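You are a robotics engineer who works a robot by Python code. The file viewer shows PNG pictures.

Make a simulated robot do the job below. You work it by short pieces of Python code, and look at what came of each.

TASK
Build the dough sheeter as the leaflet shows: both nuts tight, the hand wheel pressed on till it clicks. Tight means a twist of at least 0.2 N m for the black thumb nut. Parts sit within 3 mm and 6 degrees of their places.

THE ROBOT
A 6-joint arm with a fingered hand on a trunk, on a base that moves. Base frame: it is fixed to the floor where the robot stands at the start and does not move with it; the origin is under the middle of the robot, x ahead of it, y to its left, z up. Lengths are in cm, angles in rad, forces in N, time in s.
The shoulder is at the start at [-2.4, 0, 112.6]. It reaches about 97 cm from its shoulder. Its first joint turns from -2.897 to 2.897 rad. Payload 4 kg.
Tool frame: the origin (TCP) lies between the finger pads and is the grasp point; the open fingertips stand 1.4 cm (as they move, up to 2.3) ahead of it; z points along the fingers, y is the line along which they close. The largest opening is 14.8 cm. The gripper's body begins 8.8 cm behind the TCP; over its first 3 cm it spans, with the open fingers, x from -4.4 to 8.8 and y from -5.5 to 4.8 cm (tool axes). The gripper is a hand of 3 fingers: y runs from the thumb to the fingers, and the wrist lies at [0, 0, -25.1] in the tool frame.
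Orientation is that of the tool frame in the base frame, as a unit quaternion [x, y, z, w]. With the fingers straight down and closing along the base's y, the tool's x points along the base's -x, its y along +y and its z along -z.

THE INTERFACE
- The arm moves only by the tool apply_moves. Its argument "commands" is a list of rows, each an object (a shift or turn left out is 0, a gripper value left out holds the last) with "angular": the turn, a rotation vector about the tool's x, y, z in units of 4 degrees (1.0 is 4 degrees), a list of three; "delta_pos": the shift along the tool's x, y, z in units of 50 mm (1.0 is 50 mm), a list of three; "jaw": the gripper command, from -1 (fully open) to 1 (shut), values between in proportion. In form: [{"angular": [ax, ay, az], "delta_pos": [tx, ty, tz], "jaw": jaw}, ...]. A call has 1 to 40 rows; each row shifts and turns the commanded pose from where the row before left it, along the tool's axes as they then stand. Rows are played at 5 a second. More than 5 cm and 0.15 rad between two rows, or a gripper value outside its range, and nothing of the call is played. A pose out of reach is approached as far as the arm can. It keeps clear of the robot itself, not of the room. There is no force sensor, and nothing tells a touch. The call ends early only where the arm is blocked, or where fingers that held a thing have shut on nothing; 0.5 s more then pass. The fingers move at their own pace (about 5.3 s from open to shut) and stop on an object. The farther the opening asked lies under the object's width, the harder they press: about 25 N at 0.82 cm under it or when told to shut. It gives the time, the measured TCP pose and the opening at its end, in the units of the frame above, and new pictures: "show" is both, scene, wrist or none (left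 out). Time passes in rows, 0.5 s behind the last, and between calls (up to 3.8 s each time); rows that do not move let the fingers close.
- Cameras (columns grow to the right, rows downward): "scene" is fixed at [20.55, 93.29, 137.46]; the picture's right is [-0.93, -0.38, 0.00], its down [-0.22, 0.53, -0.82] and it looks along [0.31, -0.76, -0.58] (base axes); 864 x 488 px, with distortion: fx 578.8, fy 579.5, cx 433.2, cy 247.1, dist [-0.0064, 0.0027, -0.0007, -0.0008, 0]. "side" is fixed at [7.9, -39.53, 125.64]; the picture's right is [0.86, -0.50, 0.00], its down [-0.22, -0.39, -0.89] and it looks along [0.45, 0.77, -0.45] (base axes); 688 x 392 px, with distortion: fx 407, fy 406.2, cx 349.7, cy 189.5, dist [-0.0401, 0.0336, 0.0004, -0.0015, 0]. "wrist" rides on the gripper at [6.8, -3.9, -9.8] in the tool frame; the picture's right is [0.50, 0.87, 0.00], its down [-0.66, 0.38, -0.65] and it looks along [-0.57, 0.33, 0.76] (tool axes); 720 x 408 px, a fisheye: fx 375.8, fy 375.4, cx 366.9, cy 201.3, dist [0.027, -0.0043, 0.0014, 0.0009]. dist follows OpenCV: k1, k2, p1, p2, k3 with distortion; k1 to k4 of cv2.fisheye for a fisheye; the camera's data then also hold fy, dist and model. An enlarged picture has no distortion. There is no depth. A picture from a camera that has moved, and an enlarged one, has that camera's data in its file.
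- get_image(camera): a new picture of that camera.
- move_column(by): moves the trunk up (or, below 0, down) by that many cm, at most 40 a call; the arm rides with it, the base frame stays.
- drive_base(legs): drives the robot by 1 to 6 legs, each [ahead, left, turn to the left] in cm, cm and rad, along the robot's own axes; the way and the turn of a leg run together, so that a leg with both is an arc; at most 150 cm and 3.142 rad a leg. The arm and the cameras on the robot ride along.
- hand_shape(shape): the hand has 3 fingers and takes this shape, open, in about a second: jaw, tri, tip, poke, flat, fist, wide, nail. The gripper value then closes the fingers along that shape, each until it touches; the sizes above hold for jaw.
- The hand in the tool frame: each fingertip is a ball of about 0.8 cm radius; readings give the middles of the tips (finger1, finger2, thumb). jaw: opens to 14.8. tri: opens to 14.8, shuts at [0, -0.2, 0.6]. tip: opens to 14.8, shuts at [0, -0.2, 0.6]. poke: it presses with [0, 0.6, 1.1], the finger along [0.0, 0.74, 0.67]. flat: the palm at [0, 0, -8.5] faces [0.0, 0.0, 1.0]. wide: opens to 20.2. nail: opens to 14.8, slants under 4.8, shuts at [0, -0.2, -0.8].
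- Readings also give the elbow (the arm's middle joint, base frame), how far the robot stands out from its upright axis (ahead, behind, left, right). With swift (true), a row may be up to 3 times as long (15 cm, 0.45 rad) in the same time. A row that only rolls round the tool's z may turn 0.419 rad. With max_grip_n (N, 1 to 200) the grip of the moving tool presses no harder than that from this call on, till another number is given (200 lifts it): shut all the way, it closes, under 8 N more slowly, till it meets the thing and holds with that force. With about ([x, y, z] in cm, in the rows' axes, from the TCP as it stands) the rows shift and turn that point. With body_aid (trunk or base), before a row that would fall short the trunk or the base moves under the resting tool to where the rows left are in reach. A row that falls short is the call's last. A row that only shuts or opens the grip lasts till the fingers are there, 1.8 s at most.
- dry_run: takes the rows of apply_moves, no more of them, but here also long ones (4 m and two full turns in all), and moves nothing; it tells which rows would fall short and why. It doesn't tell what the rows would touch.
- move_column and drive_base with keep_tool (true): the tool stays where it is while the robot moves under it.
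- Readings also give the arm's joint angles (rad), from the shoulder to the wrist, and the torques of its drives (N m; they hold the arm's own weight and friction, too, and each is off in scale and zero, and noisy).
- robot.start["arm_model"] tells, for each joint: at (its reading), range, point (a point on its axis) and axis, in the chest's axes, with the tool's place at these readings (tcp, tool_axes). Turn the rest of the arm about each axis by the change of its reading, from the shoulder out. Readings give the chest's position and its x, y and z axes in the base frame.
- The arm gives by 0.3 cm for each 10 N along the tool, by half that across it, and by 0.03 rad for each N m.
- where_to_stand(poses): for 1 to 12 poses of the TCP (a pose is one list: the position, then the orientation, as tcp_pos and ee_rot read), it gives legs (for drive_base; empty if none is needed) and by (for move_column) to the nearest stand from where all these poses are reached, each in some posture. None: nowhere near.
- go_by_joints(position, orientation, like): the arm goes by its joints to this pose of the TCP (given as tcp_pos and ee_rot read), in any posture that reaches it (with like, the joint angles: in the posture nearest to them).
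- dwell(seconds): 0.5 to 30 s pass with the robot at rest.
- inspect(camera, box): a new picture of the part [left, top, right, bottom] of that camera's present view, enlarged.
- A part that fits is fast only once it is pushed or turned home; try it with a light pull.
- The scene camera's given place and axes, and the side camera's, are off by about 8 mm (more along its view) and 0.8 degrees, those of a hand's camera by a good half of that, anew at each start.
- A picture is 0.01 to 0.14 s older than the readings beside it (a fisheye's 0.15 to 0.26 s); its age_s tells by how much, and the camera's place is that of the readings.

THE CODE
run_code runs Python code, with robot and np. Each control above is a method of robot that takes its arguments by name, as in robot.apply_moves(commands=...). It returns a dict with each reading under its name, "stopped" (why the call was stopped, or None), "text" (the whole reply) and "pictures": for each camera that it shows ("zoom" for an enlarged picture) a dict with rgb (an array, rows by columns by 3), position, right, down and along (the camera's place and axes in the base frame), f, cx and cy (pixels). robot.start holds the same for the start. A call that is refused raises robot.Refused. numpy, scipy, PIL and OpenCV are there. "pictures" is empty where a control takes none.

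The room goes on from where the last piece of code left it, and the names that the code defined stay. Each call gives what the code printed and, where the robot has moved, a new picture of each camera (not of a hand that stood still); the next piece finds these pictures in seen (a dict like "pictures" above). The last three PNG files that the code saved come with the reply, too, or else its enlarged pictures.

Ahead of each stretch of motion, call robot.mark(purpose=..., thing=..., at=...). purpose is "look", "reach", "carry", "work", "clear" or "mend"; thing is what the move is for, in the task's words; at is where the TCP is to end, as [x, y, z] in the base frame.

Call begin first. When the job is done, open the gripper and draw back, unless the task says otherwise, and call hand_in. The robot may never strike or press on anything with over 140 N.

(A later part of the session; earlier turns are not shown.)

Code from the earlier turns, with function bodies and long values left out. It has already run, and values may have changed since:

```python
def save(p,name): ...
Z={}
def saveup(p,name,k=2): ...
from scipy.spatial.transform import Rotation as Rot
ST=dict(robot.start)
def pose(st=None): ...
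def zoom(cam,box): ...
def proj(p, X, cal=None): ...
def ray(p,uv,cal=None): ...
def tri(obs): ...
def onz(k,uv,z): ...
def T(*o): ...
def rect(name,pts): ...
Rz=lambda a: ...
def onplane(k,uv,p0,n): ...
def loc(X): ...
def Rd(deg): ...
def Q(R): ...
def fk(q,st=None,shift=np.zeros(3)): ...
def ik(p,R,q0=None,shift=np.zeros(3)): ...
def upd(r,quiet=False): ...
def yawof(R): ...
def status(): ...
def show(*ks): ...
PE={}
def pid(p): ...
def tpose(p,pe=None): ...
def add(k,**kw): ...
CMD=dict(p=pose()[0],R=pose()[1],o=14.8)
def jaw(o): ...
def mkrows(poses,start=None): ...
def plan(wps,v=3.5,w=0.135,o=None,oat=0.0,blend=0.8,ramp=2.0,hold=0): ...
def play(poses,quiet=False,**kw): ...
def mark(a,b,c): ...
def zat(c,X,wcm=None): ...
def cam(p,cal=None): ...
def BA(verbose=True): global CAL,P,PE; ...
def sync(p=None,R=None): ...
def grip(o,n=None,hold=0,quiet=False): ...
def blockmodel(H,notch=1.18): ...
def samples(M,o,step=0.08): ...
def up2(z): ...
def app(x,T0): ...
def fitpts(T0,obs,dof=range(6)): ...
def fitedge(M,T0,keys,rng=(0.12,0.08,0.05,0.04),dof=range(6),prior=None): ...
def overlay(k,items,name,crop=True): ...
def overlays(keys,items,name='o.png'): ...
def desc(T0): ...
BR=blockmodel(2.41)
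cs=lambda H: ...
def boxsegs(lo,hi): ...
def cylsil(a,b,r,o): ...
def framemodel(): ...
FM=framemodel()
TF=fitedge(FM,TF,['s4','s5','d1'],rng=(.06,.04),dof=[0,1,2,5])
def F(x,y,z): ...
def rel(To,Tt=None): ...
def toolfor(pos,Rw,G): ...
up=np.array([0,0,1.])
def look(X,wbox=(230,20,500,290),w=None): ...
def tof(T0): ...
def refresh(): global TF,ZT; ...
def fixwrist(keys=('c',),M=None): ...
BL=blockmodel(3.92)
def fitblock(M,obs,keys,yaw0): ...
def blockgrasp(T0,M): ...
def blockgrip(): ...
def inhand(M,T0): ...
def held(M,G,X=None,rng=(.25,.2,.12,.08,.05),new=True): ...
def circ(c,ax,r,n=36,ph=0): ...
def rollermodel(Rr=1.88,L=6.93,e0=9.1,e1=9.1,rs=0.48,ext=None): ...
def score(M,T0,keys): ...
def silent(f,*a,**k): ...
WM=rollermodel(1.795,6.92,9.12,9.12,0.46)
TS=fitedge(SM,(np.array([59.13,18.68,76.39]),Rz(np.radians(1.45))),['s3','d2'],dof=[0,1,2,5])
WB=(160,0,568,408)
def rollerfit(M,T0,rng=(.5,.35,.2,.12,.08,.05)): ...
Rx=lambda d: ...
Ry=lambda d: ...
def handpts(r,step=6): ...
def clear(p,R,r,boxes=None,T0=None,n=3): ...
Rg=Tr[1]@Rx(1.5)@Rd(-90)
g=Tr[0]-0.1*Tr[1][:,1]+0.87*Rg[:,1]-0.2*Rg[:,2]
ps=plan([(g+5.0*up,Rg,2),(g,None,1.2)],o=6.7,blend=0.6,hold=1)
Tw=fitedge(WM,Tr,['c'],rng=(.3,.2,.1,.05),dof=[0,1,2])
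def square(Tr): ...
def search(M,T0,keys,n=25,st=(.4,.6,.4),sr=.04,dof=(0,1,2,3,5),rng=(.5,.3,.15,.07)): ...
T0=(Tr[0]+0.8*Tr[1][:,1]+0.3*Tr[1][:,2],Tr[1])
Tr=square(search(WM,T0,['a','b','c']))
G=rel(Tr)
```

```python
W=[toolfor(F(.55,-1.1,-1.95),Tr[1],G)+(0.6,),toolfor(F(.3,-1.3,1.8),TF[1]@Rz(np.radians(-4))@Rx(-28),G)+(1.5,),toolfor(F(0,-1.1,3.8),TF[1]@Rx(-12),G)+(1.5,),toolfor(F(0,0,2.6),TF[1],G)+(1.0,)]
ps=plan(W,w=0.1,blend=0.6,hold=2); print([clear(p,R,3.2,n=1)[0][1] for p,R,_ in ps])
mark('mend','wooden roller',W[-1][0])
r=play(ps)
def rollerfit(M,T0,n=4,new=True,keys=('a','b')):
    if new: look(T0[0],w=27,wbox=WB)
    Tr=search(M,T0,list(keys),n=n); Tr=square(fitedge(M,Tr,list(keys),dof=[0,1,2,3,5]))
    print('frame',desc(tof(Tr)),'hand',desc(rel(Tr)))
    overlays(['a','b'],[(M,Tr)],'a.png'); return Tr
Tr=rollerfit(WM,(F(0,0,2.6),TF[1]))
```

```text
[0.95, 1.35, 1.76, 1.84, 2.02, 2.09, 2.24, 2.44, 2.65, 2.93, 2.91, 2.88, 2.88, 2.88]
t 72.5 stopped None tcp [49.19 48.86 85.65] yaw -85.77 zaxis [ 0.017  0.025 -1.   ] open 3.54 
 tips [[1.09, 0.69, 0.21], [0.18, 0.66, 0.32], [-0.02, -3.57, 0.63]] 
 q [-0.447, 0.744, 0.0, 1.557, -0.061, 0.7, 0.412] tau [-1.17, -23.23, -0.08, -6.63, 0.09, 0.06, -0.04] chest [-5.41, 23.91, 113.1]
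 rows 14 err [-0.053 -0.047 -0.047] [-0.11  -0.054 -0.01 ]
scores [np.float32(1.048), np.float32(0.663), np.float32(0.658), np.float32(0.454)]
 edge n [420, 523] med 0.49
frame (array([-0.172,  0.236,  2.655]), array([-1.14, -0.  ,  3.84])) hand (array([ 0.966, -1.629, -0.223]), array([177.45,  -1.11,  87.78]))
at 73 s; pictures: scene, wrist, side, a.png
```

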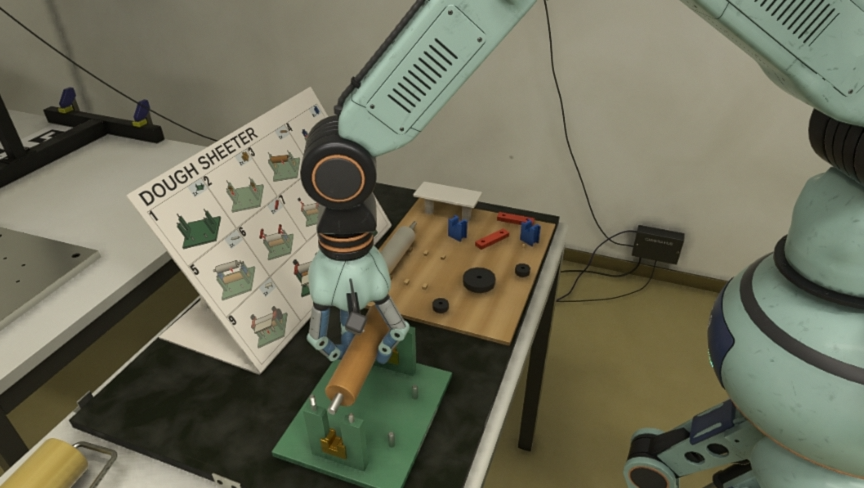

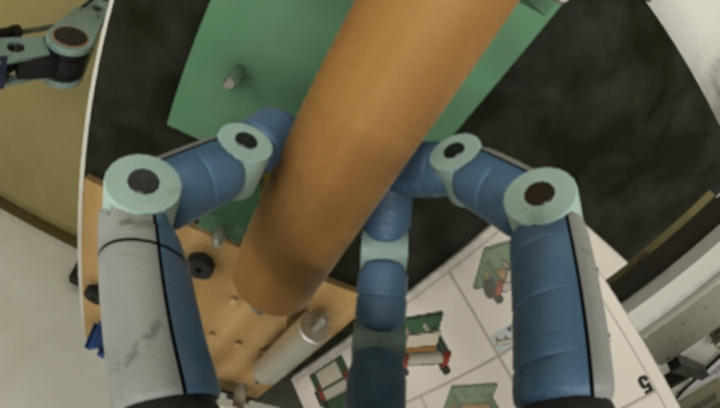

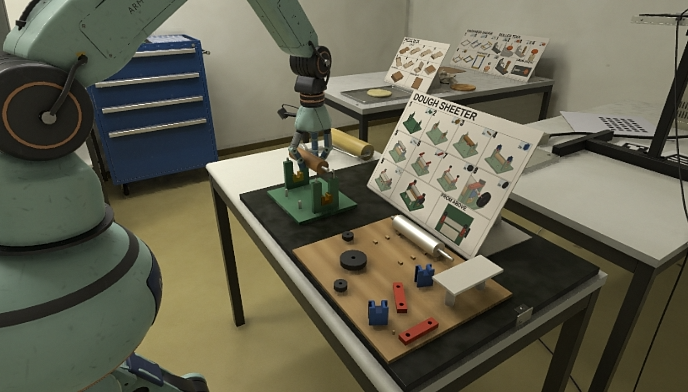

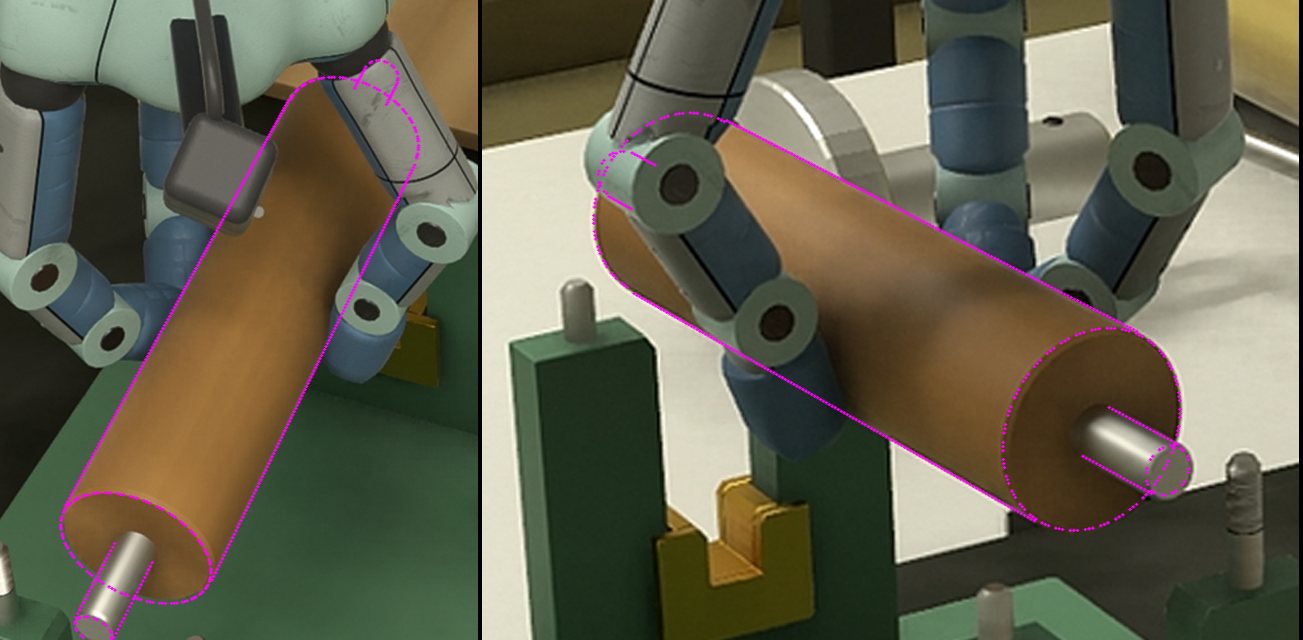

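```python
G=rel(Tr)
W=[toolfor(F(0,0,2.0),TF[1],G)+(0.6,),toolfor(F(0,0,-1.6),TF[1],G)+(1.0,)]
print(clear(*toolfor(F(0,0,-4.7),TF[1],G),3.0),clear(*toolfor(F(0,0,-4.7),TF[1],G),4.3))
mark('carry','wooden roller',W[-1][0])
r=play(plan(W,w=0.04,blend=0.4,hold=1))
Tr=rollerfit(WM,(F(0,0,-1.6),TF[1]))
for y in(-8,8): print(desc(tof(fitedge(BR,(F(0,y,-6.38),TF[1]),['a','b'],dof=[0,1,2,5]))))
```

```text
[('f2 knuckle', -0.09), ('f2 link0', 0.29), ('f2 link1', 0.41)] [('f2 knuckle', -0.32), ('f2 link0', 0.13), ('f2 link1', 0.25)]
t 74.4 stopped None tcp [49.39 48.55 81.35] yaw -89.42 zaxis [ 0.014  0.04  -0.999] open 3.54 
 tips [[1.09, 0.69, 0.21], [0.18, 0.66, 0.32], [-0.02, -3.57, 0.63]] 
 q [-0.429, 0.824, 0.0, 1.546, -0.04, 0.625, 0.443] tau [-1.75, -23.78, 0.01, -6.02, 0.03, -0.01, -0.07] chest [-5.41, 23.91, 113.1]
 rows 9 err [ 0.025 -0.022 -0.071] [-0.325  0.188  0.196]
scores [np.float32(0.982), np.float32(0.98), np.float32(0.978), np.float32(0.955)]
 edge n [444, 389] med 0.51
frame (array([ 0.064, -0.075, -1.645]), array([-0.62,  0.  , -0.07])) hand (array([ 0.892, -1.563, -0.179]), array([176.83,  -1.11,  87.85]))
 edge n [100, 261] med 0.58
(array([ 0.024, -7.971, -6.358]), array([ 0.  ,  0.  , -0.06]))
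 edge n [30, 151] med 0.54
(array([ 0.088,  8.022, -6.378]), array([ 0.  ,  0.  , -1.58]))
at 74 s; pictures: scene, wrist, side, a.png
```

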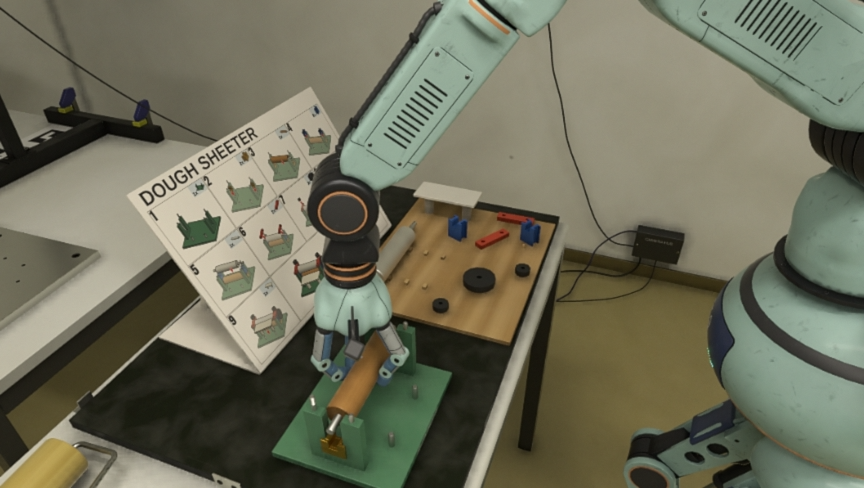

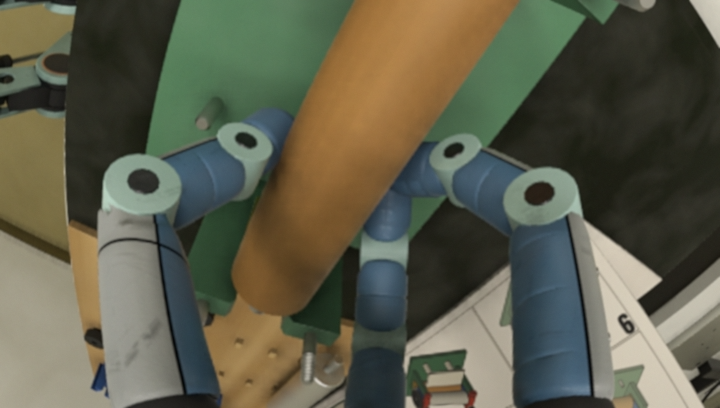

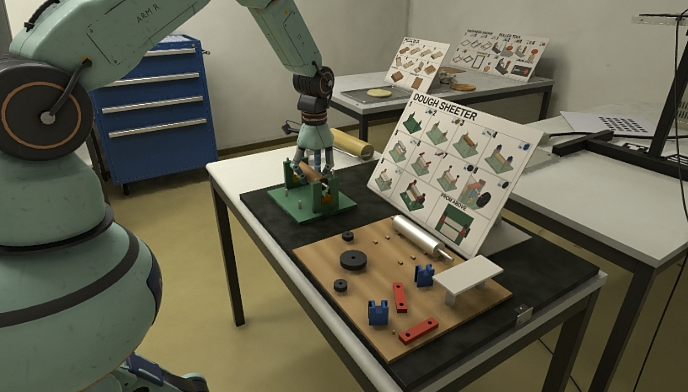

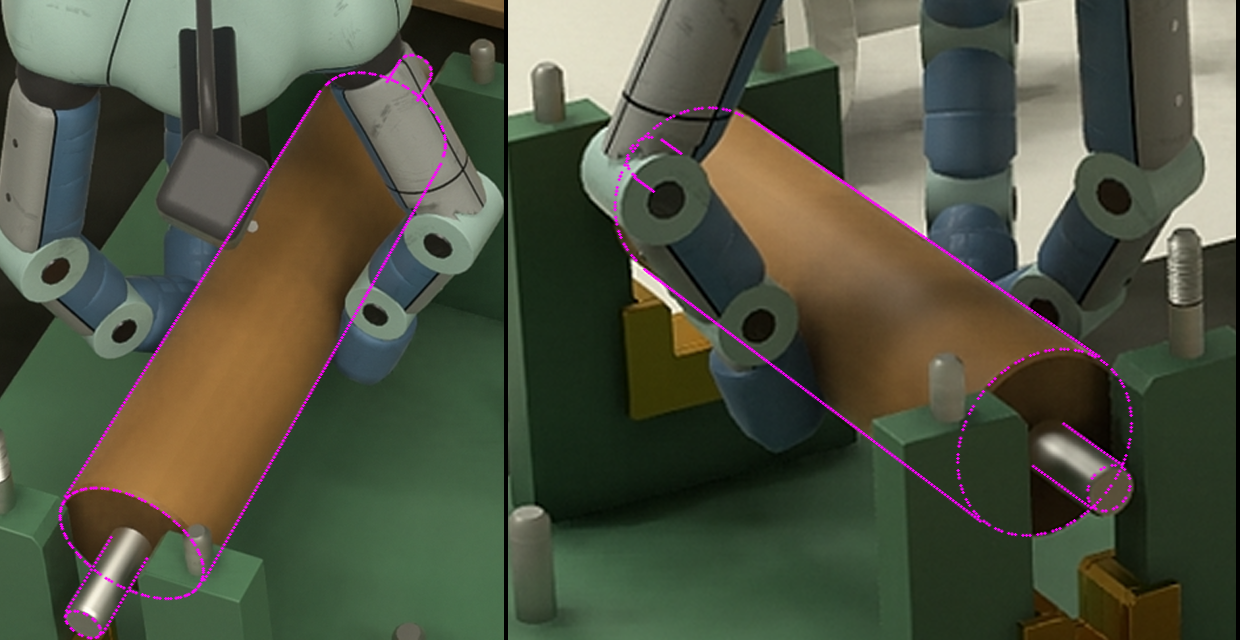

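```python
G=rel(Tr); Rw=TF[1]@Rz(np.radians(-0.2))
W=[toolfor(F(0.05,0.02,-2.0),Rw,G)+(0.4,),toolfor(F(0.05,0.02,-4.64),Rw,G)+(0.6,)]
mark('carry','wooden roller',W[-1][0])
r=play(plan(W,w=0.04,blend=0.3,hold=0))
Tr=rollerfit(WM,(F(0.05,0,-4.64),TF[1]))
```

```text
t 76.3 stopped None tcp [49.36 48.64 78.46] yaw -89.81 zaxis [ 0.015  0.058 -0.998] open 3.54 
 tips [[1.09, 0.69, 0.21], [0.18, 0.66, 0.32], [-0.02, -3.57, 0.63]] 
 q [-0.422, 0.878, 0.0, 1.539, -0.014, 0.567, 0.424] tau [-1.51, -24.07, -0.3, -5.87, 0.14, -0.09, -0.06] chest [-5.4, 23.91, 113.1]
 rows 8 err [ 0.015 -0.025  0.044] [ 0.11   0.093 -0.07 ]
scores [np.float32(0.918), np.float32(0.918), np.float32(0.915), np.float32(0.619)]
 edge n [378, 372] med 0.52
frame (array([ 0.015, -0.006, -4.553]), array([ 0.46,  0.  , -0.7 ])) hand (array([ 0.869, -1.596, -0.269]), array([177.28,  -1.08,  88.35]))
at 76 s; pictures: scene, wrist, side, a.png
```

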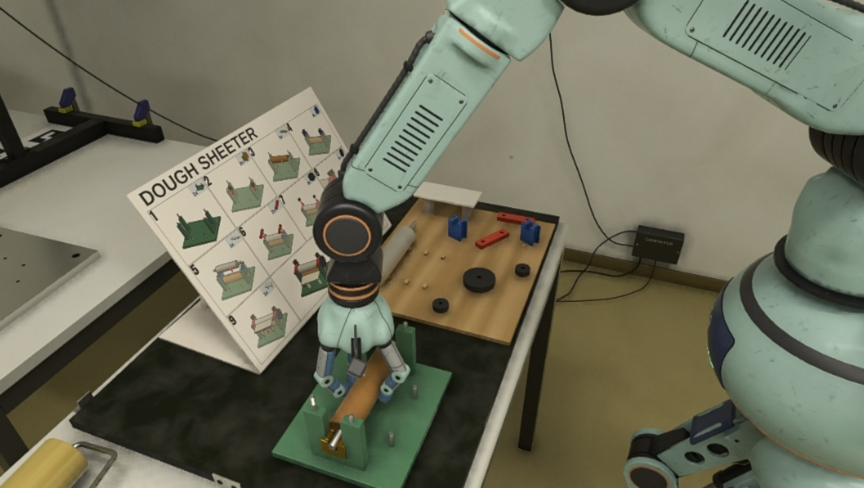

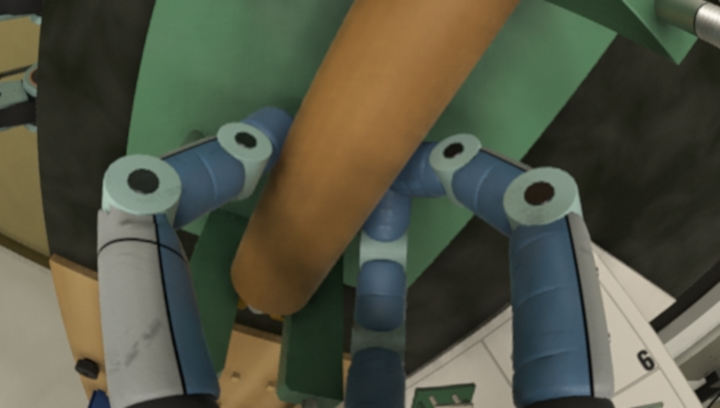

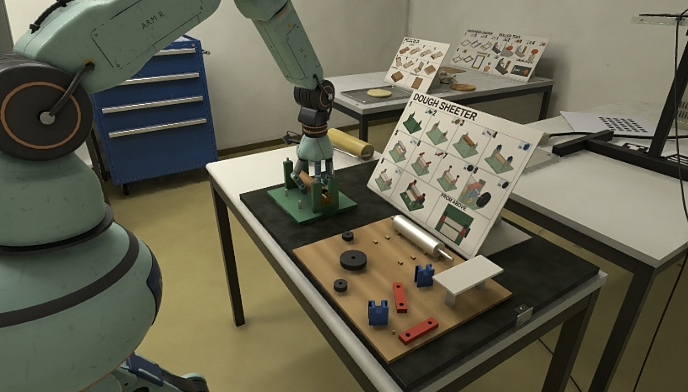

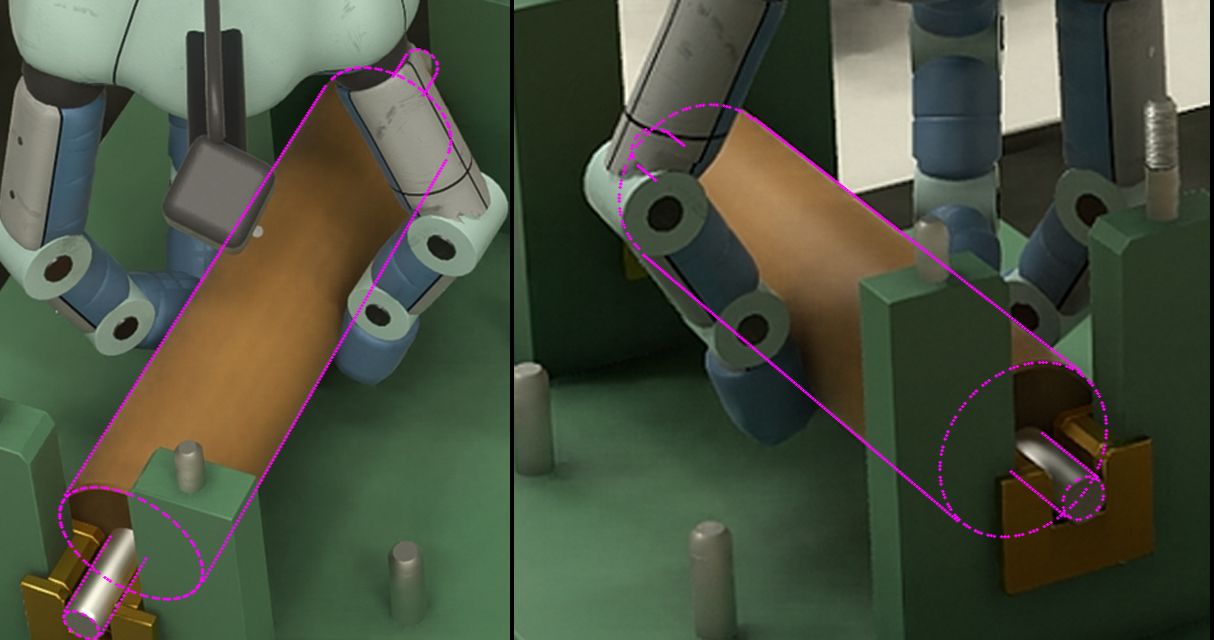

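```python
TL1=fitblock(BL,[('d3','b',(535,146)),('d3','a',(645,133)),('d3','d',(623,93)),('d3','c',(514,104)),('s1','b',(448,254)),('s1','a',(298,178)),('s1','d',(218,223)),('s1','c',(370,301))],['s1','d3'],-21.6)
TL2=fitblock(BL,[('d3','d',(206,393)),('d3','c',(337,389)),('d3','b',(328,337)),('d3','a',(201,340)),('s1','d',(1331,313)),('s1','c',(1180,227)),('s1','b',(1097,266)),('s1','a',(1246,354))],['s1','d3'],-208.6)
tb=np.array([P['tb%d'%i] for i in(1,2,3,4)]); TT=(tb.mean(0),Rz(np.radians(1.4))); print(TT[0])
g,Rg=blockgrasp(TL1,BL); print(clear(g,Rg,2.55,[((-6.25,-2.8,-.55),(6.25,2.8,0))],TT),clear(g,Rg,2.55,[((-1.8,-6.9,-1.8),(1.8,6.9,1.8)),((-.5,-11.2,-.5),(.5,0,.5))],TS))
e=CMD['p']+TF[1]@[-0.62,1.0,0]
mark('clear','wooden roller',e+9*up)
ps=[(CMD['p']+[0,0,-0.04*(i+1)],CMD['R'],6.4) for i in range(2)]+[(p+[0,0,-.08],R,None) for p,R,_ in plan([(e,None)],v=0.3,ramp=3)]
r=play(ps)
Tr=rollerfit(WM,(F(0.05,0,-4.7),TF[1]))
```

```text
pt rms 0.78
 edge n [428, 432] med 0.51
(array([51.108,  6.632, 74.569]), array([  0.  ,   0.  , -20.59]))
 pt rms 0.73
 edge n [442, 493] med 0.55
(array([38.07 ,  2.875, 74.569]), array([  0.  ,   0.  , 151.39]))
[55.616  0.168 79.739]
[('th distal', 0.1), ('th link1', 0.21), ('th link2', 0.25)] [('f2 distal', 3.93), ('f2 link2', 4.13), ('f2 link1', 4.16)]
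t 79.5 stopped None tcp [48.54 49.54 78.4 ] yaw -89.81 zaxis [ 0.015  0.058 -0.998] open 6.36 
 tips [[3.41, 2.06, 0.64], [-3.46, 2.01, 0.62], [-0.01, -4.01, 0.53]] 
 q [-0.442, 0.878, 0.0, 1.548, -0.019, 0.559, 0.447] tau [-1.38, -21.78, 0.03, -5.95, 0.02, 0.11, -0.03] chest [-5.42, 23.9, 113.1]
 rows 9 err [-0.14  -0.095  0.064] [ 0.11   0.093 -0.07 ]
scores [np.float32(0.893), np.float32(0.892), np.float32(0.891), np.float32(0.706)]
 edge n [335, 343] med 0.51
frame (array([ 0.049,  0.104, -4.725]), array([ 0.43,  0.  , -0.2 ])) hand (array([ 0.003, -0.907, -0.213]), array([177.26,  -1.11,  87.85]))
at 80 s; pictures: scene, wrist, side, a.png
```

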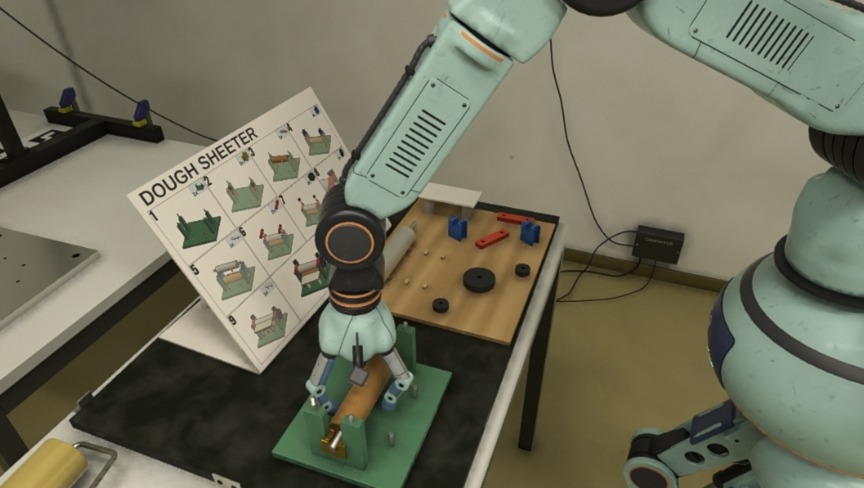

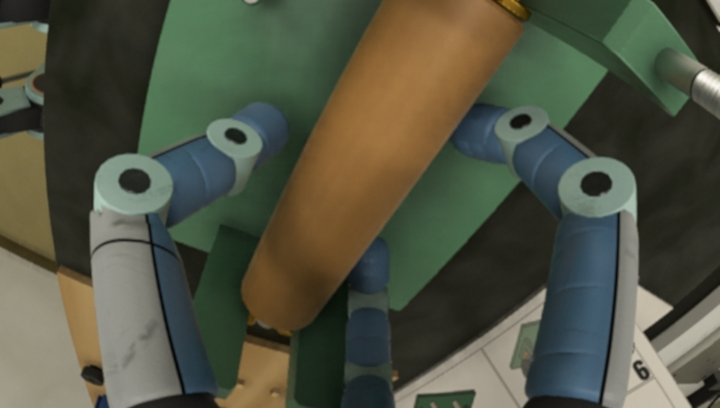

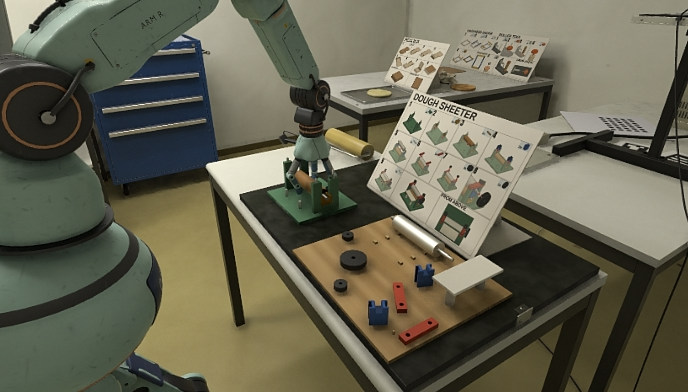

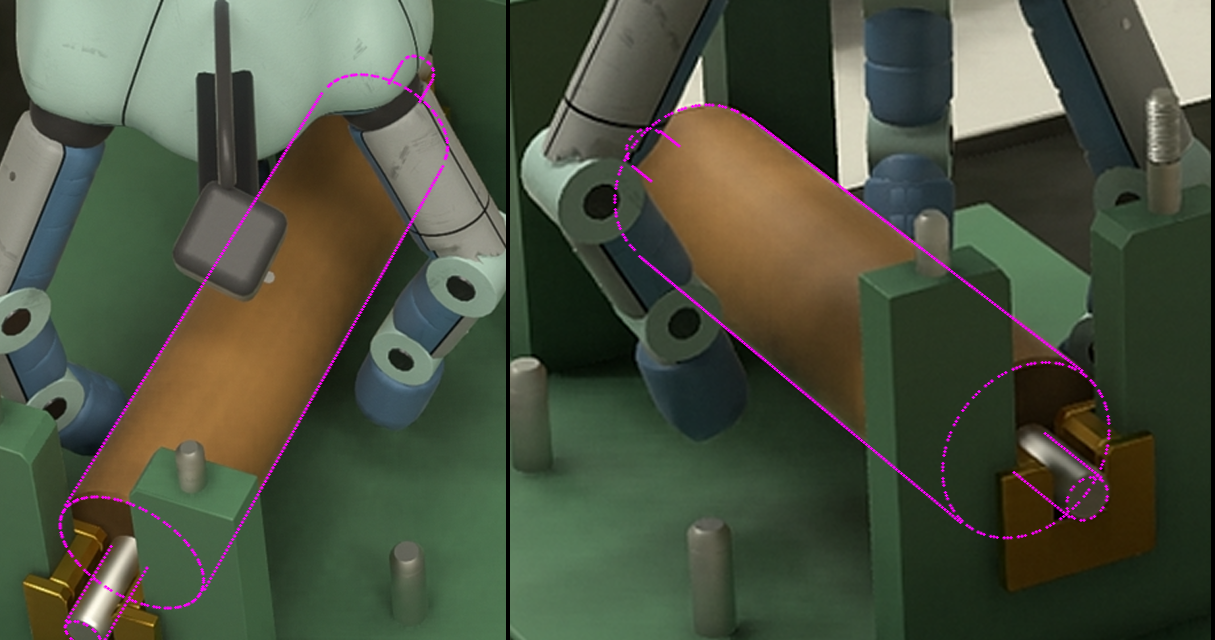

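```python
g,Rg=blockgrasp(TL1,BL); Rg=Rot.from_rotvec(-TL1[1][:,0]*np.radians(3)).as_matrix()@Rg; g=g+0.03*Rg[:,1]+[0,0,-0.06]
print(Rg[:,2],clear(g,Rg,2.5,[((-6.25,-2.8,-.55),(6.25,2.8,0))],TT))
mark('reach','blue bearing block',g)
a=np.r_[CMD['p'][:2],89.0]
r=play(plan([(a,None,2.5),(np.r_[g[0],g[1]+9,88],Rg,4),(g+4*up,None),(g,None,1.3)],blend=0.6,o=3.4,oat=0.17,hold=1))
look(g); Tw=fitedge(BL,TL1,['c'],rng=(.25,.2,.12,.08,.05),dof=[0,1,2,5],prior=[.15,.15,.1,1,1,1]); print(desc(rel(Tw,pose()))); overlay('c',[(BL,Tw)],'a.png',crop=False); saveup(Z['b'],'b.png',1.5)
```

```text
[-0.018 -0.049 -0.999] [('th distal', 0.28), ('th link1', 0.39), ('th link2', 0.42)]
t 84.3 stopped None tcp [51.55  7.02 78.55] yaw -20.51 zaxis [-0.019 -0.049 -0.999] open 3.37 
 tips [[2.2, 1.26, 0.59], [-2.09, 1.28, 0.6], [0.02, -2.48, 0.65]] 
 q [0.274, 0.874, 0.0, 1.529, -0.031, 0.616, -1.463] tau [0.65, -23.11, 0.17, -5.21, -0.03, -0.03, -0.04] chest [-5.41, 23.9, 113.1]
 rows 23 err [ 0.2   -0.258  0.122] [-0.019  0.043  0.082]
 edge n [160] med 0.52
(array([ 0.57 , -0.383,  3.973]), array([-176.97,    0.04,  179.97]))
at 84 s; pictures: scene, wrist, side, a.png, b.png
```

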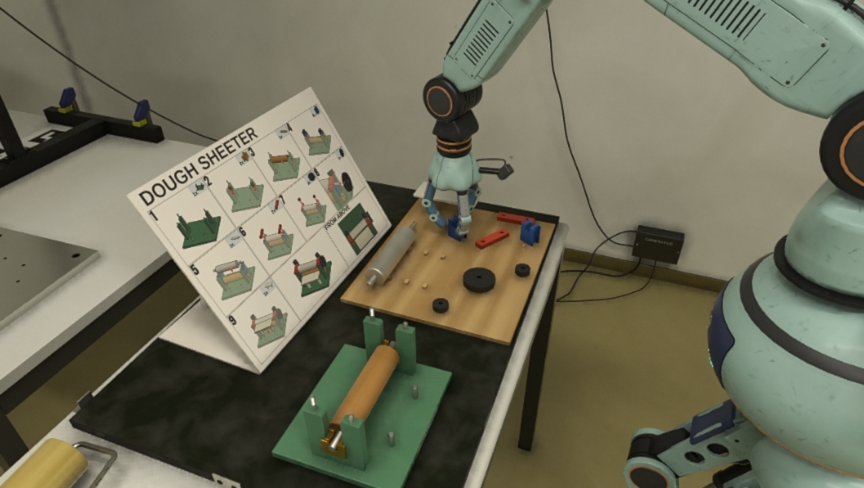

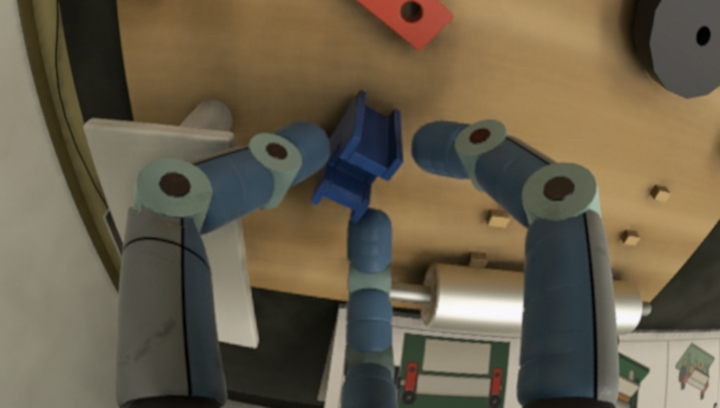

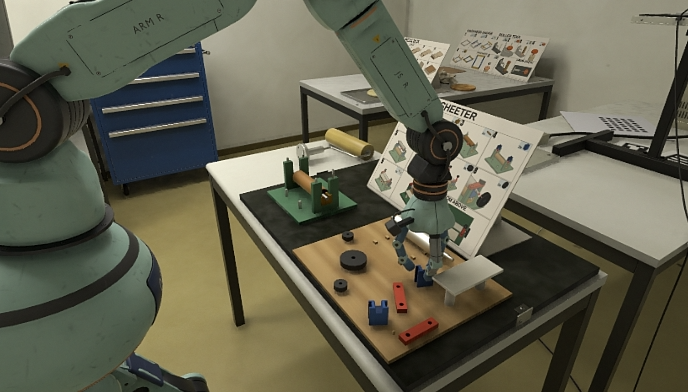

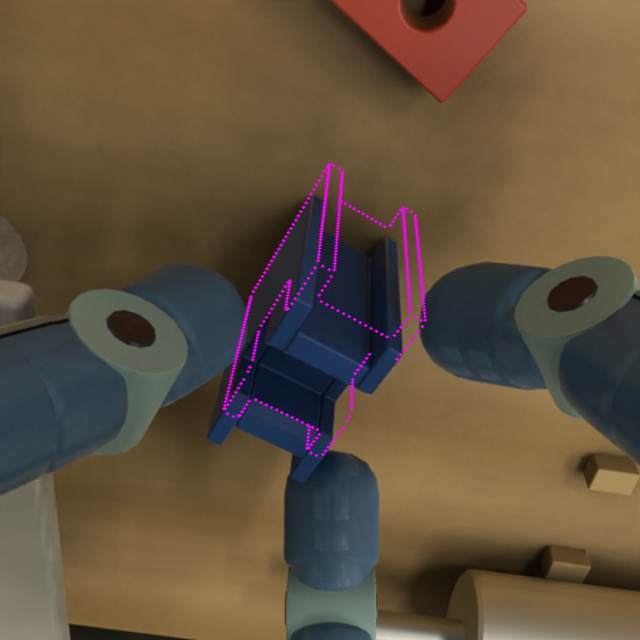

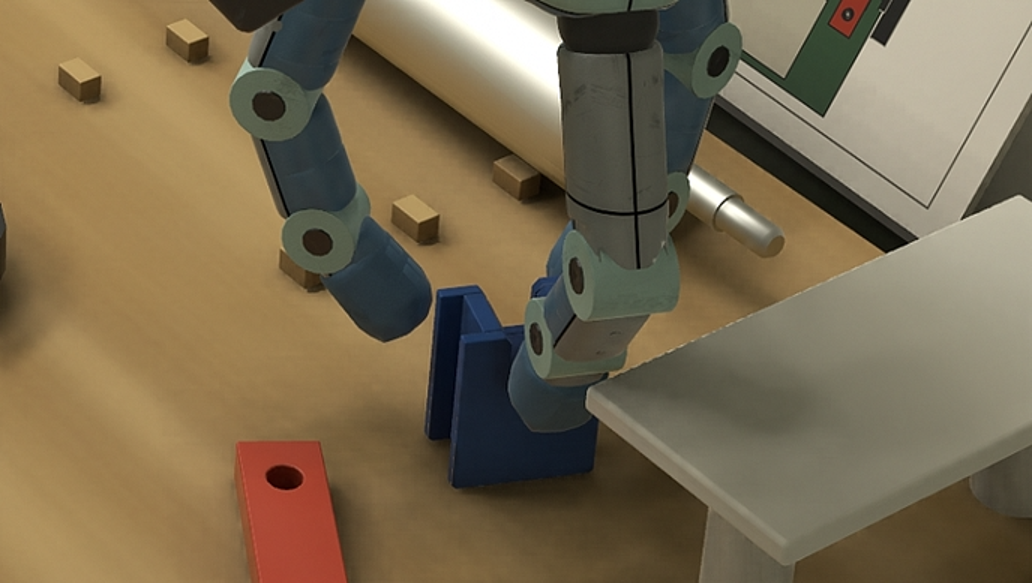

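```python
def zoom(cam,box):
    r=robot.inspect(camera=cam,box=[int(round(b)) for b in box]); z=r['pictures']['zoom']; z['cam']=cam; z['pose']=(CMD['p'].copy(),CMD['R'].copy()); z['tips']=np.array(ST['fingertips']); return z
look(g); Tw=search(BL,TL1,['c'],n=8,st=(.12,.12,.1),sr=.01,dof=(0,1,2,5),rng=(.2,.12,.08,.05)); print(desc(rel(Tw)),desc(rel(TL1))); overlay('c',[(BL,Tw)],'a.png',crop=False)
print(desc(fitedge(BL,TL1,['a','b'],dof=[0,1,5])),desc(TL1))
```

```text
scores [np.float32(0.926), np.float32(0.925), np.float32(0.925), np.float32(0.925), np.float32(0.925), np.float32(0.533)]
(array([-0.032, -0.402,  3.869]), array([-177.  ,    0.  ,  179.97])) (array([-0.   , -0.487,  3.889]), array([-177.,    0., -180.]))
 edge n [298, 398] med 0.54
(array([51.108,  6.606, 74.569]), array([  0.  ,   0.  , -20.51])) (array([51.108,  6.632, 74.569]), array([  0.  ,   0.  , -20.59]))
at 84 s; pictures: a.png
```

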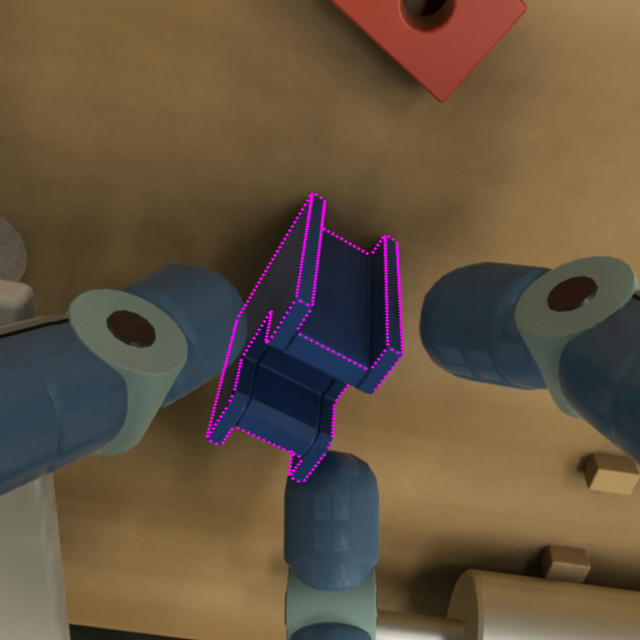

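```python
def blockgrip():
    r=robot.apply_moves(commands=[{'jaw':jaw(2.42)},{},{},{'jaw':jaw(2.08)},{},{},{},{}],max_grip_n=10); upd(r)
def inhand(M,T0,n=14,new=True,st=(.15,.15,.1),sr=.09,X=None):
    if new: look(T0[0]+[0,0,1.5] if X is None else X)
    cM=np.array([0,0,M.get('H',0)*.7]); M2=dict(M); M2['S']=M['S']-cM; M2['B']=M['B']-cM
    Tw=search(M2,(T0[0]+T0[1]@cM,T0[1]),['c'],n=n,st=st,sr=sr,dof=range(6),rng=(.3,.2,.12,.07,.05))
    Tf=silent(fitedge,M2,Tw,['a','b'],rng=(.25,.2,.12),dof=[0,1,2]); Tf=silent(fitedge,M2,Tf,['a','b'])
    k=pid(Z['c']); PE[k]=PE.get(k,np.zeros(6))+np.r_[Tf[0]-Tw[0],0,0,0]
    Ta=silent(fitedge,M2,Tf,['a','b','c']); out=[(t-R@cM,R) for t,R in(Tw,Tf,Ta)]
    for nm,t in zip(('wrist','fixed','all  '),out): print(nm,'frame',desc(tof(t)),'hand',desc(rel(t)))
    G=rel(out[2]); print('tips in part',(np.array(ST['fingertips'])-G[0])@G[1]); overlays(['a','b','c'],[(M,out[2])],'a.png'); PE.pop(k); return out[2]
blockgrip(); Ta=inhand(BL,Tw)
```

```text
t 86.5 stopped None tcp [51.55  7.02 78.57] yaw -20.51 zaxis [-0.019 -0.051 -0.998] open 2.49 
 tips [[0.87, 0.78, 0.18], [-0.77, 0.78, 0.21], [-0.05, -1.88, 0.42]] 
 q [0.274, 0.874, 0.0, 1.531, -0.031, 0.616, -1.463] tau [0.46, -22.75, 0.18, -5.44, 0.0, 0.1, -0.01] chest [-5.42, 23.9, 113.1]
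scores [np.float32(0.829), np.float32(0.765), np.float32(0.612), np.float32(0.603), np.float32(0.566), np.float32(0.522)]
wrist frame (array([  1.495, -42.963,  -8.632]), array([  2.82,  -1.63, -22.09])) hand (array([-0.059, -0.43 ,  3.829]), array([-174.18,    1.69,  178.97]))
fixed frame (array([  1.455, -43.016,  -8.569]), array([  3.49,  -1.32, -21.58])) hand (array([-0.042, -0.498,  3.77 ]), array([-173.51,    1.4 ,  178.45]))
all   frame (array([  1.451, -43.042,  -8.568]), array([  2.89,  -1.44, -21.9 ])) hand (array([-0.049, -0.524,  3.77 ]), array([-174.11,    1.51,  178.77]))
tips in part [[-0.796  1.687  3.457]
 [ 0.843  1.645  3.388]
 [ 0.061 -1.005  3.471]]
at 87 s; pictures: scene, wrist, side, a.png
```

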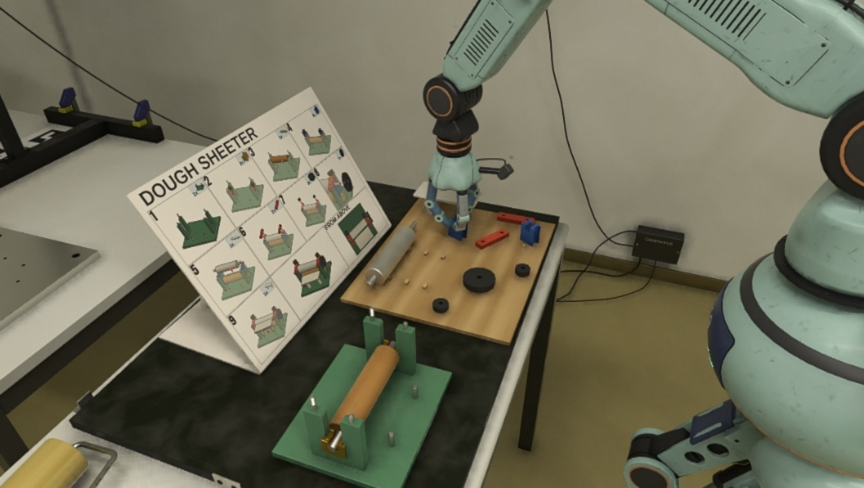

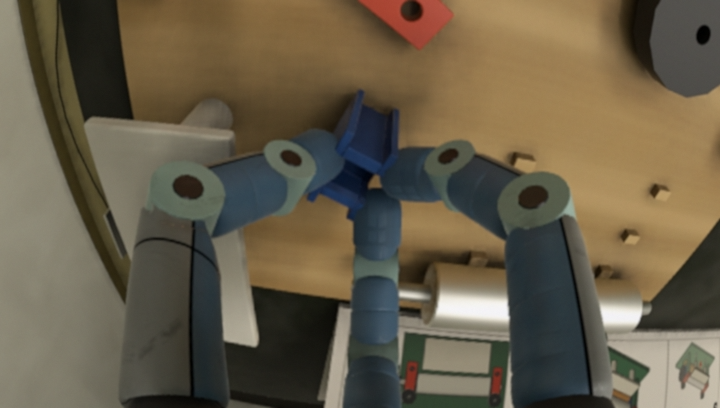

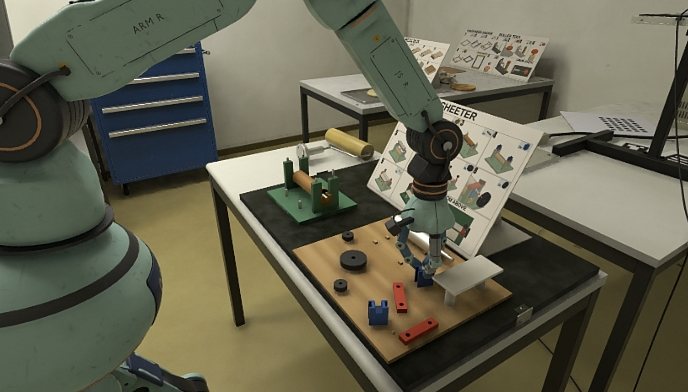

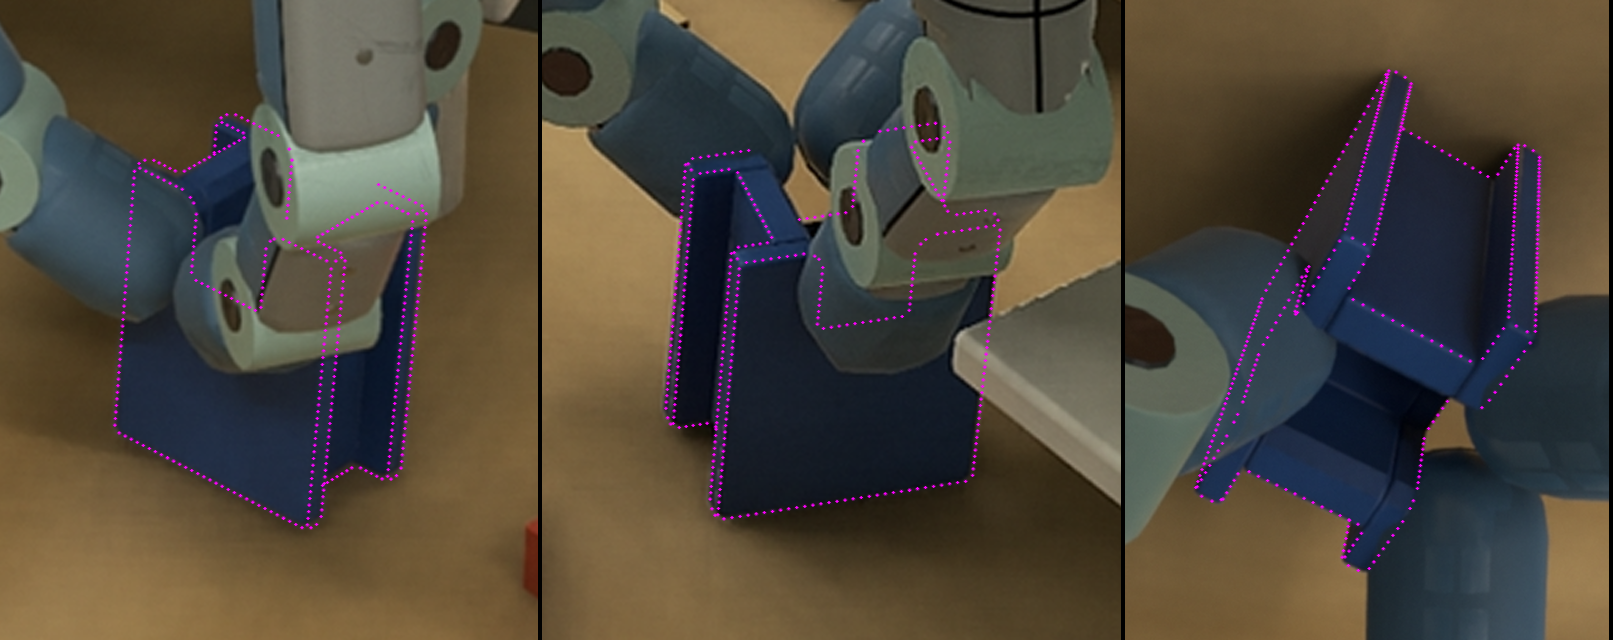

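```python
G=rel(Ta); Rb=TF[1]; yy=-8
p1,R1=toolfor(F(0,yy,0.6),Rb,G)
mark('carry','blue bearing block',p1)
r=play(plan([(CMD['p']+[0,0.4,2.5],None,1.5),(np.r_[p1[0],p1[1]-13,p1[2]+2.5],R1),(p1+2.3*up,R1),(p1,None,1.2)],blend=0.6,hold=2))
Ta=inhand(BL,(F(0,yy,0.6),Rb),n=8,sr=.05)
```

```text
t 90.4 stopped None tcp [48.07 42.23 87.58] yaw 1.52 zaxis [-0.027 -0.104 -0.994] open 2.49 
 tips [[0.87, 0.78, 0.18], [-0.77, 0.78, 0.21], [-0.05, -1.88, 0.42]] 
 q [-0.394, 0.681, 0.0, 1.618, -0.192, 0.796, -1.07] tau [-0.87, -21.77, 0.09, -5.61, -0.08, 0.08, -0.06] chest [-5.42, 23.9, 113.1]
 rows 19 err [-0.042 -0.207  0.026] [-0.023  0.309  0.278]
scores [np.float32(0.855), np.float32(0.855), np.float32(0.855), np.float32(0.855), np.float32(0.855), np.float32(0.57)]
wrist frame (array([ 0.005, -7.914,  0.564]), array([ 0.19, -0.17, -0.66])) hand (array([-0.052, -0.435,  3.797]), array([-173.9 ,    1.61,  179.45]))
fixed frame (array([-0.082, -7.99 ,  0.549]), array([0.39, 0.56, 0.63])) hand (array([ 0.033, -0.51 ,  3.822]), array([-173.74,    1.01,  178.08]))
all   frame (array([-0.077, -8.001,  0.54 ]), array([-0.12,  0.64, -0.06])) hand (array([ 0.027, -0.52 ,  3.831]), array([-174.23,    0.87,  178.76]))
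tips in part [[-0.76   1.68   3.512]
 [ 0.879  1.639  3.461]
 [ 0.099 -1.011  3.53 ]]
at 90 s; pictures: scene, wrist, side, a.png
```

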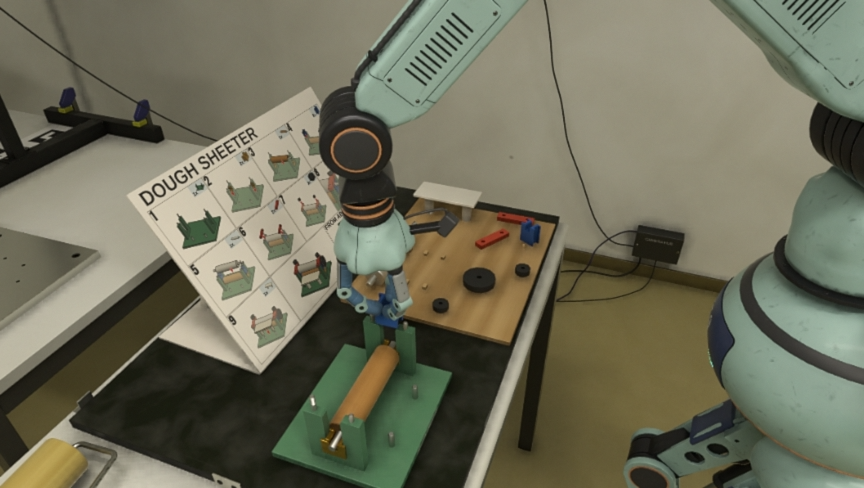

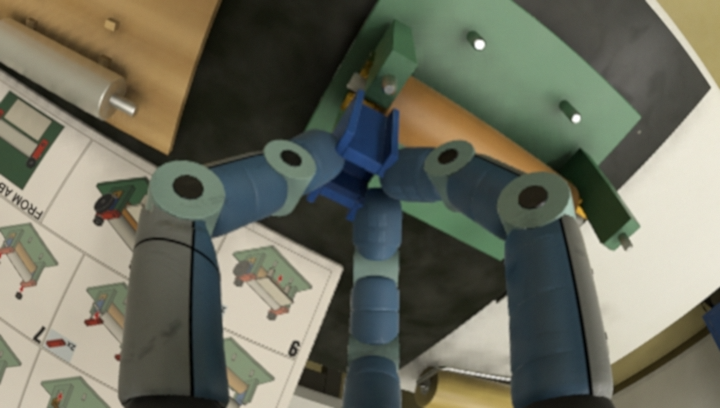

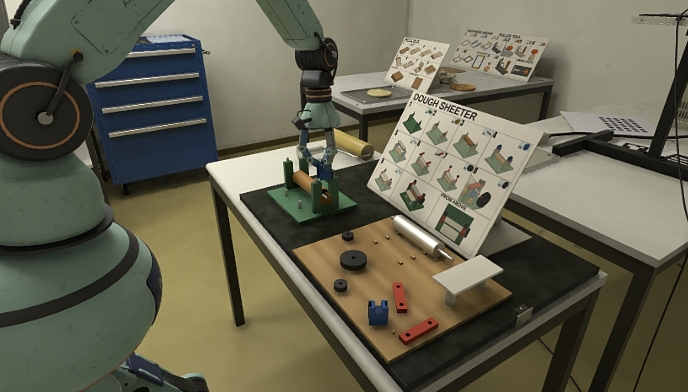

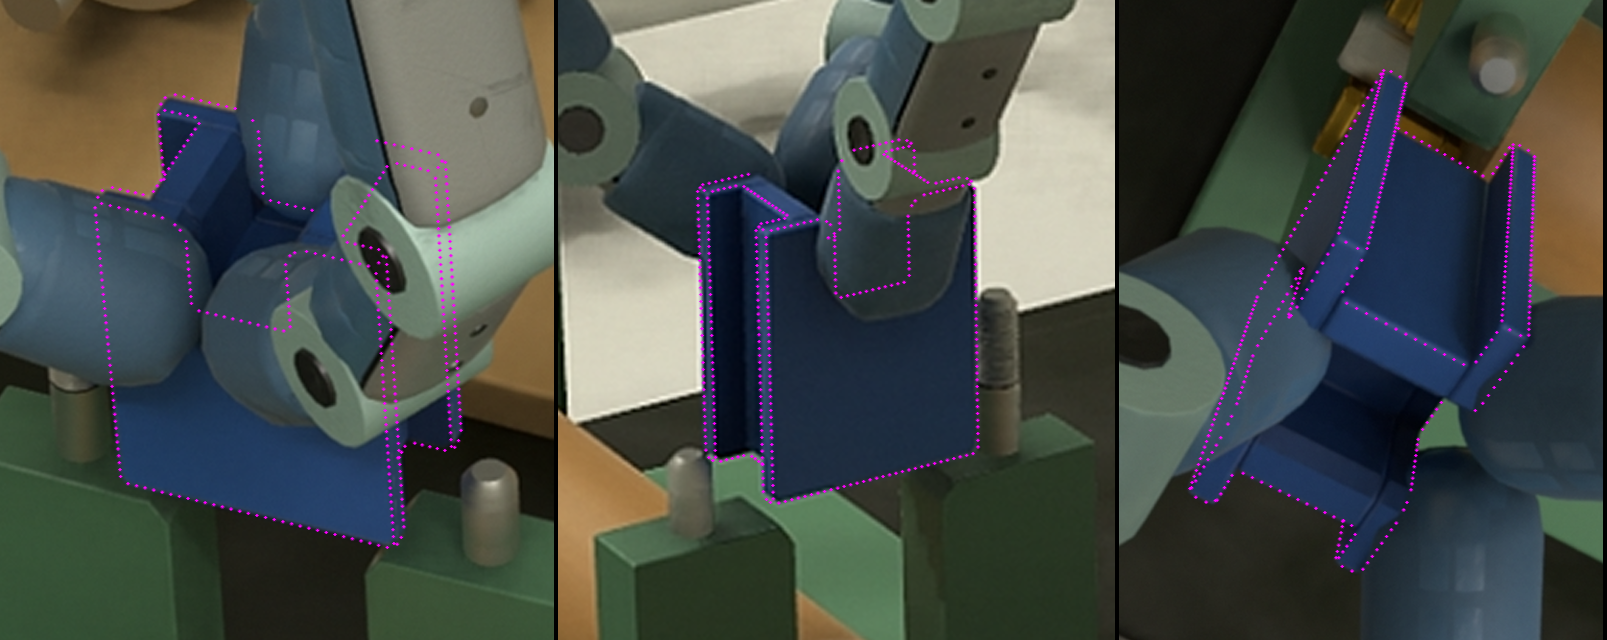

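```python
G=rel(Ta)
W=[toolfor(F(0,yy,0.25),Rb,G)+(0.35,),toolfor(F(0,yy,-0.6),Rb,G)+(0.4,),toolfor(F(0,yy,-3.93),Rb,G)+(0.7,)]
mark('carry','blue bearing block',W[-1][0])
ps=plan(W,w=0.035,blend=0.3,hold=0)
r=play(ps)
Ta=inhand(BL,(F(0,yy,-3.93),Rb),n=3,sr=.02,st=(.05,.05,.05))
```

```text
t 92.7 stopped None tcp [48.12 42.44 83.02] yaw 1.56 zaxis [-0.013 -0.1   -0.995] open 2.46 
 tips [[0.87, 0.78, 0.18], [-0.77, 0.78, 0.21], [-0.05, -1.88, 0.42]] 
 q [-0.391, 0.757, 0.0, 1.627, -0.216, 0.693, -1.042] tau [-1.96, -21.39, 0.54, -5.0, -0.03, 0.32, -0.01] chest [-5.42, 23.9, 113.1]
 rows 10 err [-0.026  0.009 -0.066] [0.071 0.14  0.259]
scores [np.float32(0.681), np.float32(0.68), np.float32(0.68)]
wrist frame (array([ 0.197, -7.925, -3.934]), array([-0.02, -2.14, -0.5 ])) hand (array([-0.168, -0.441,  3.825]), array([-174.23,    2.96,  179.47]))
fixed frame (array([-0.039, -7.93 , -4.005]), array([ 0.32, -0.18,  0.17])) hand (array([ 0.067, -0.445,  3.9  ]), array([-173.9 ,    1.07,  178.61]))
all   frame (array([-0.031, -7.949, -4.009]), array([-0.08, -0.67, -0.07])) hand (array([ 0.058, -0.462,  3.905]), array([-174.3 ,    1.53,  178.9 ]))
tips in part [[-0.688  1.623  3.601]
 [ 0.95   1.584  3.531]
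 [ 0.174 -1.067  3.605]]
at 93 s; pictures: scene, wrist, side, a.png
```

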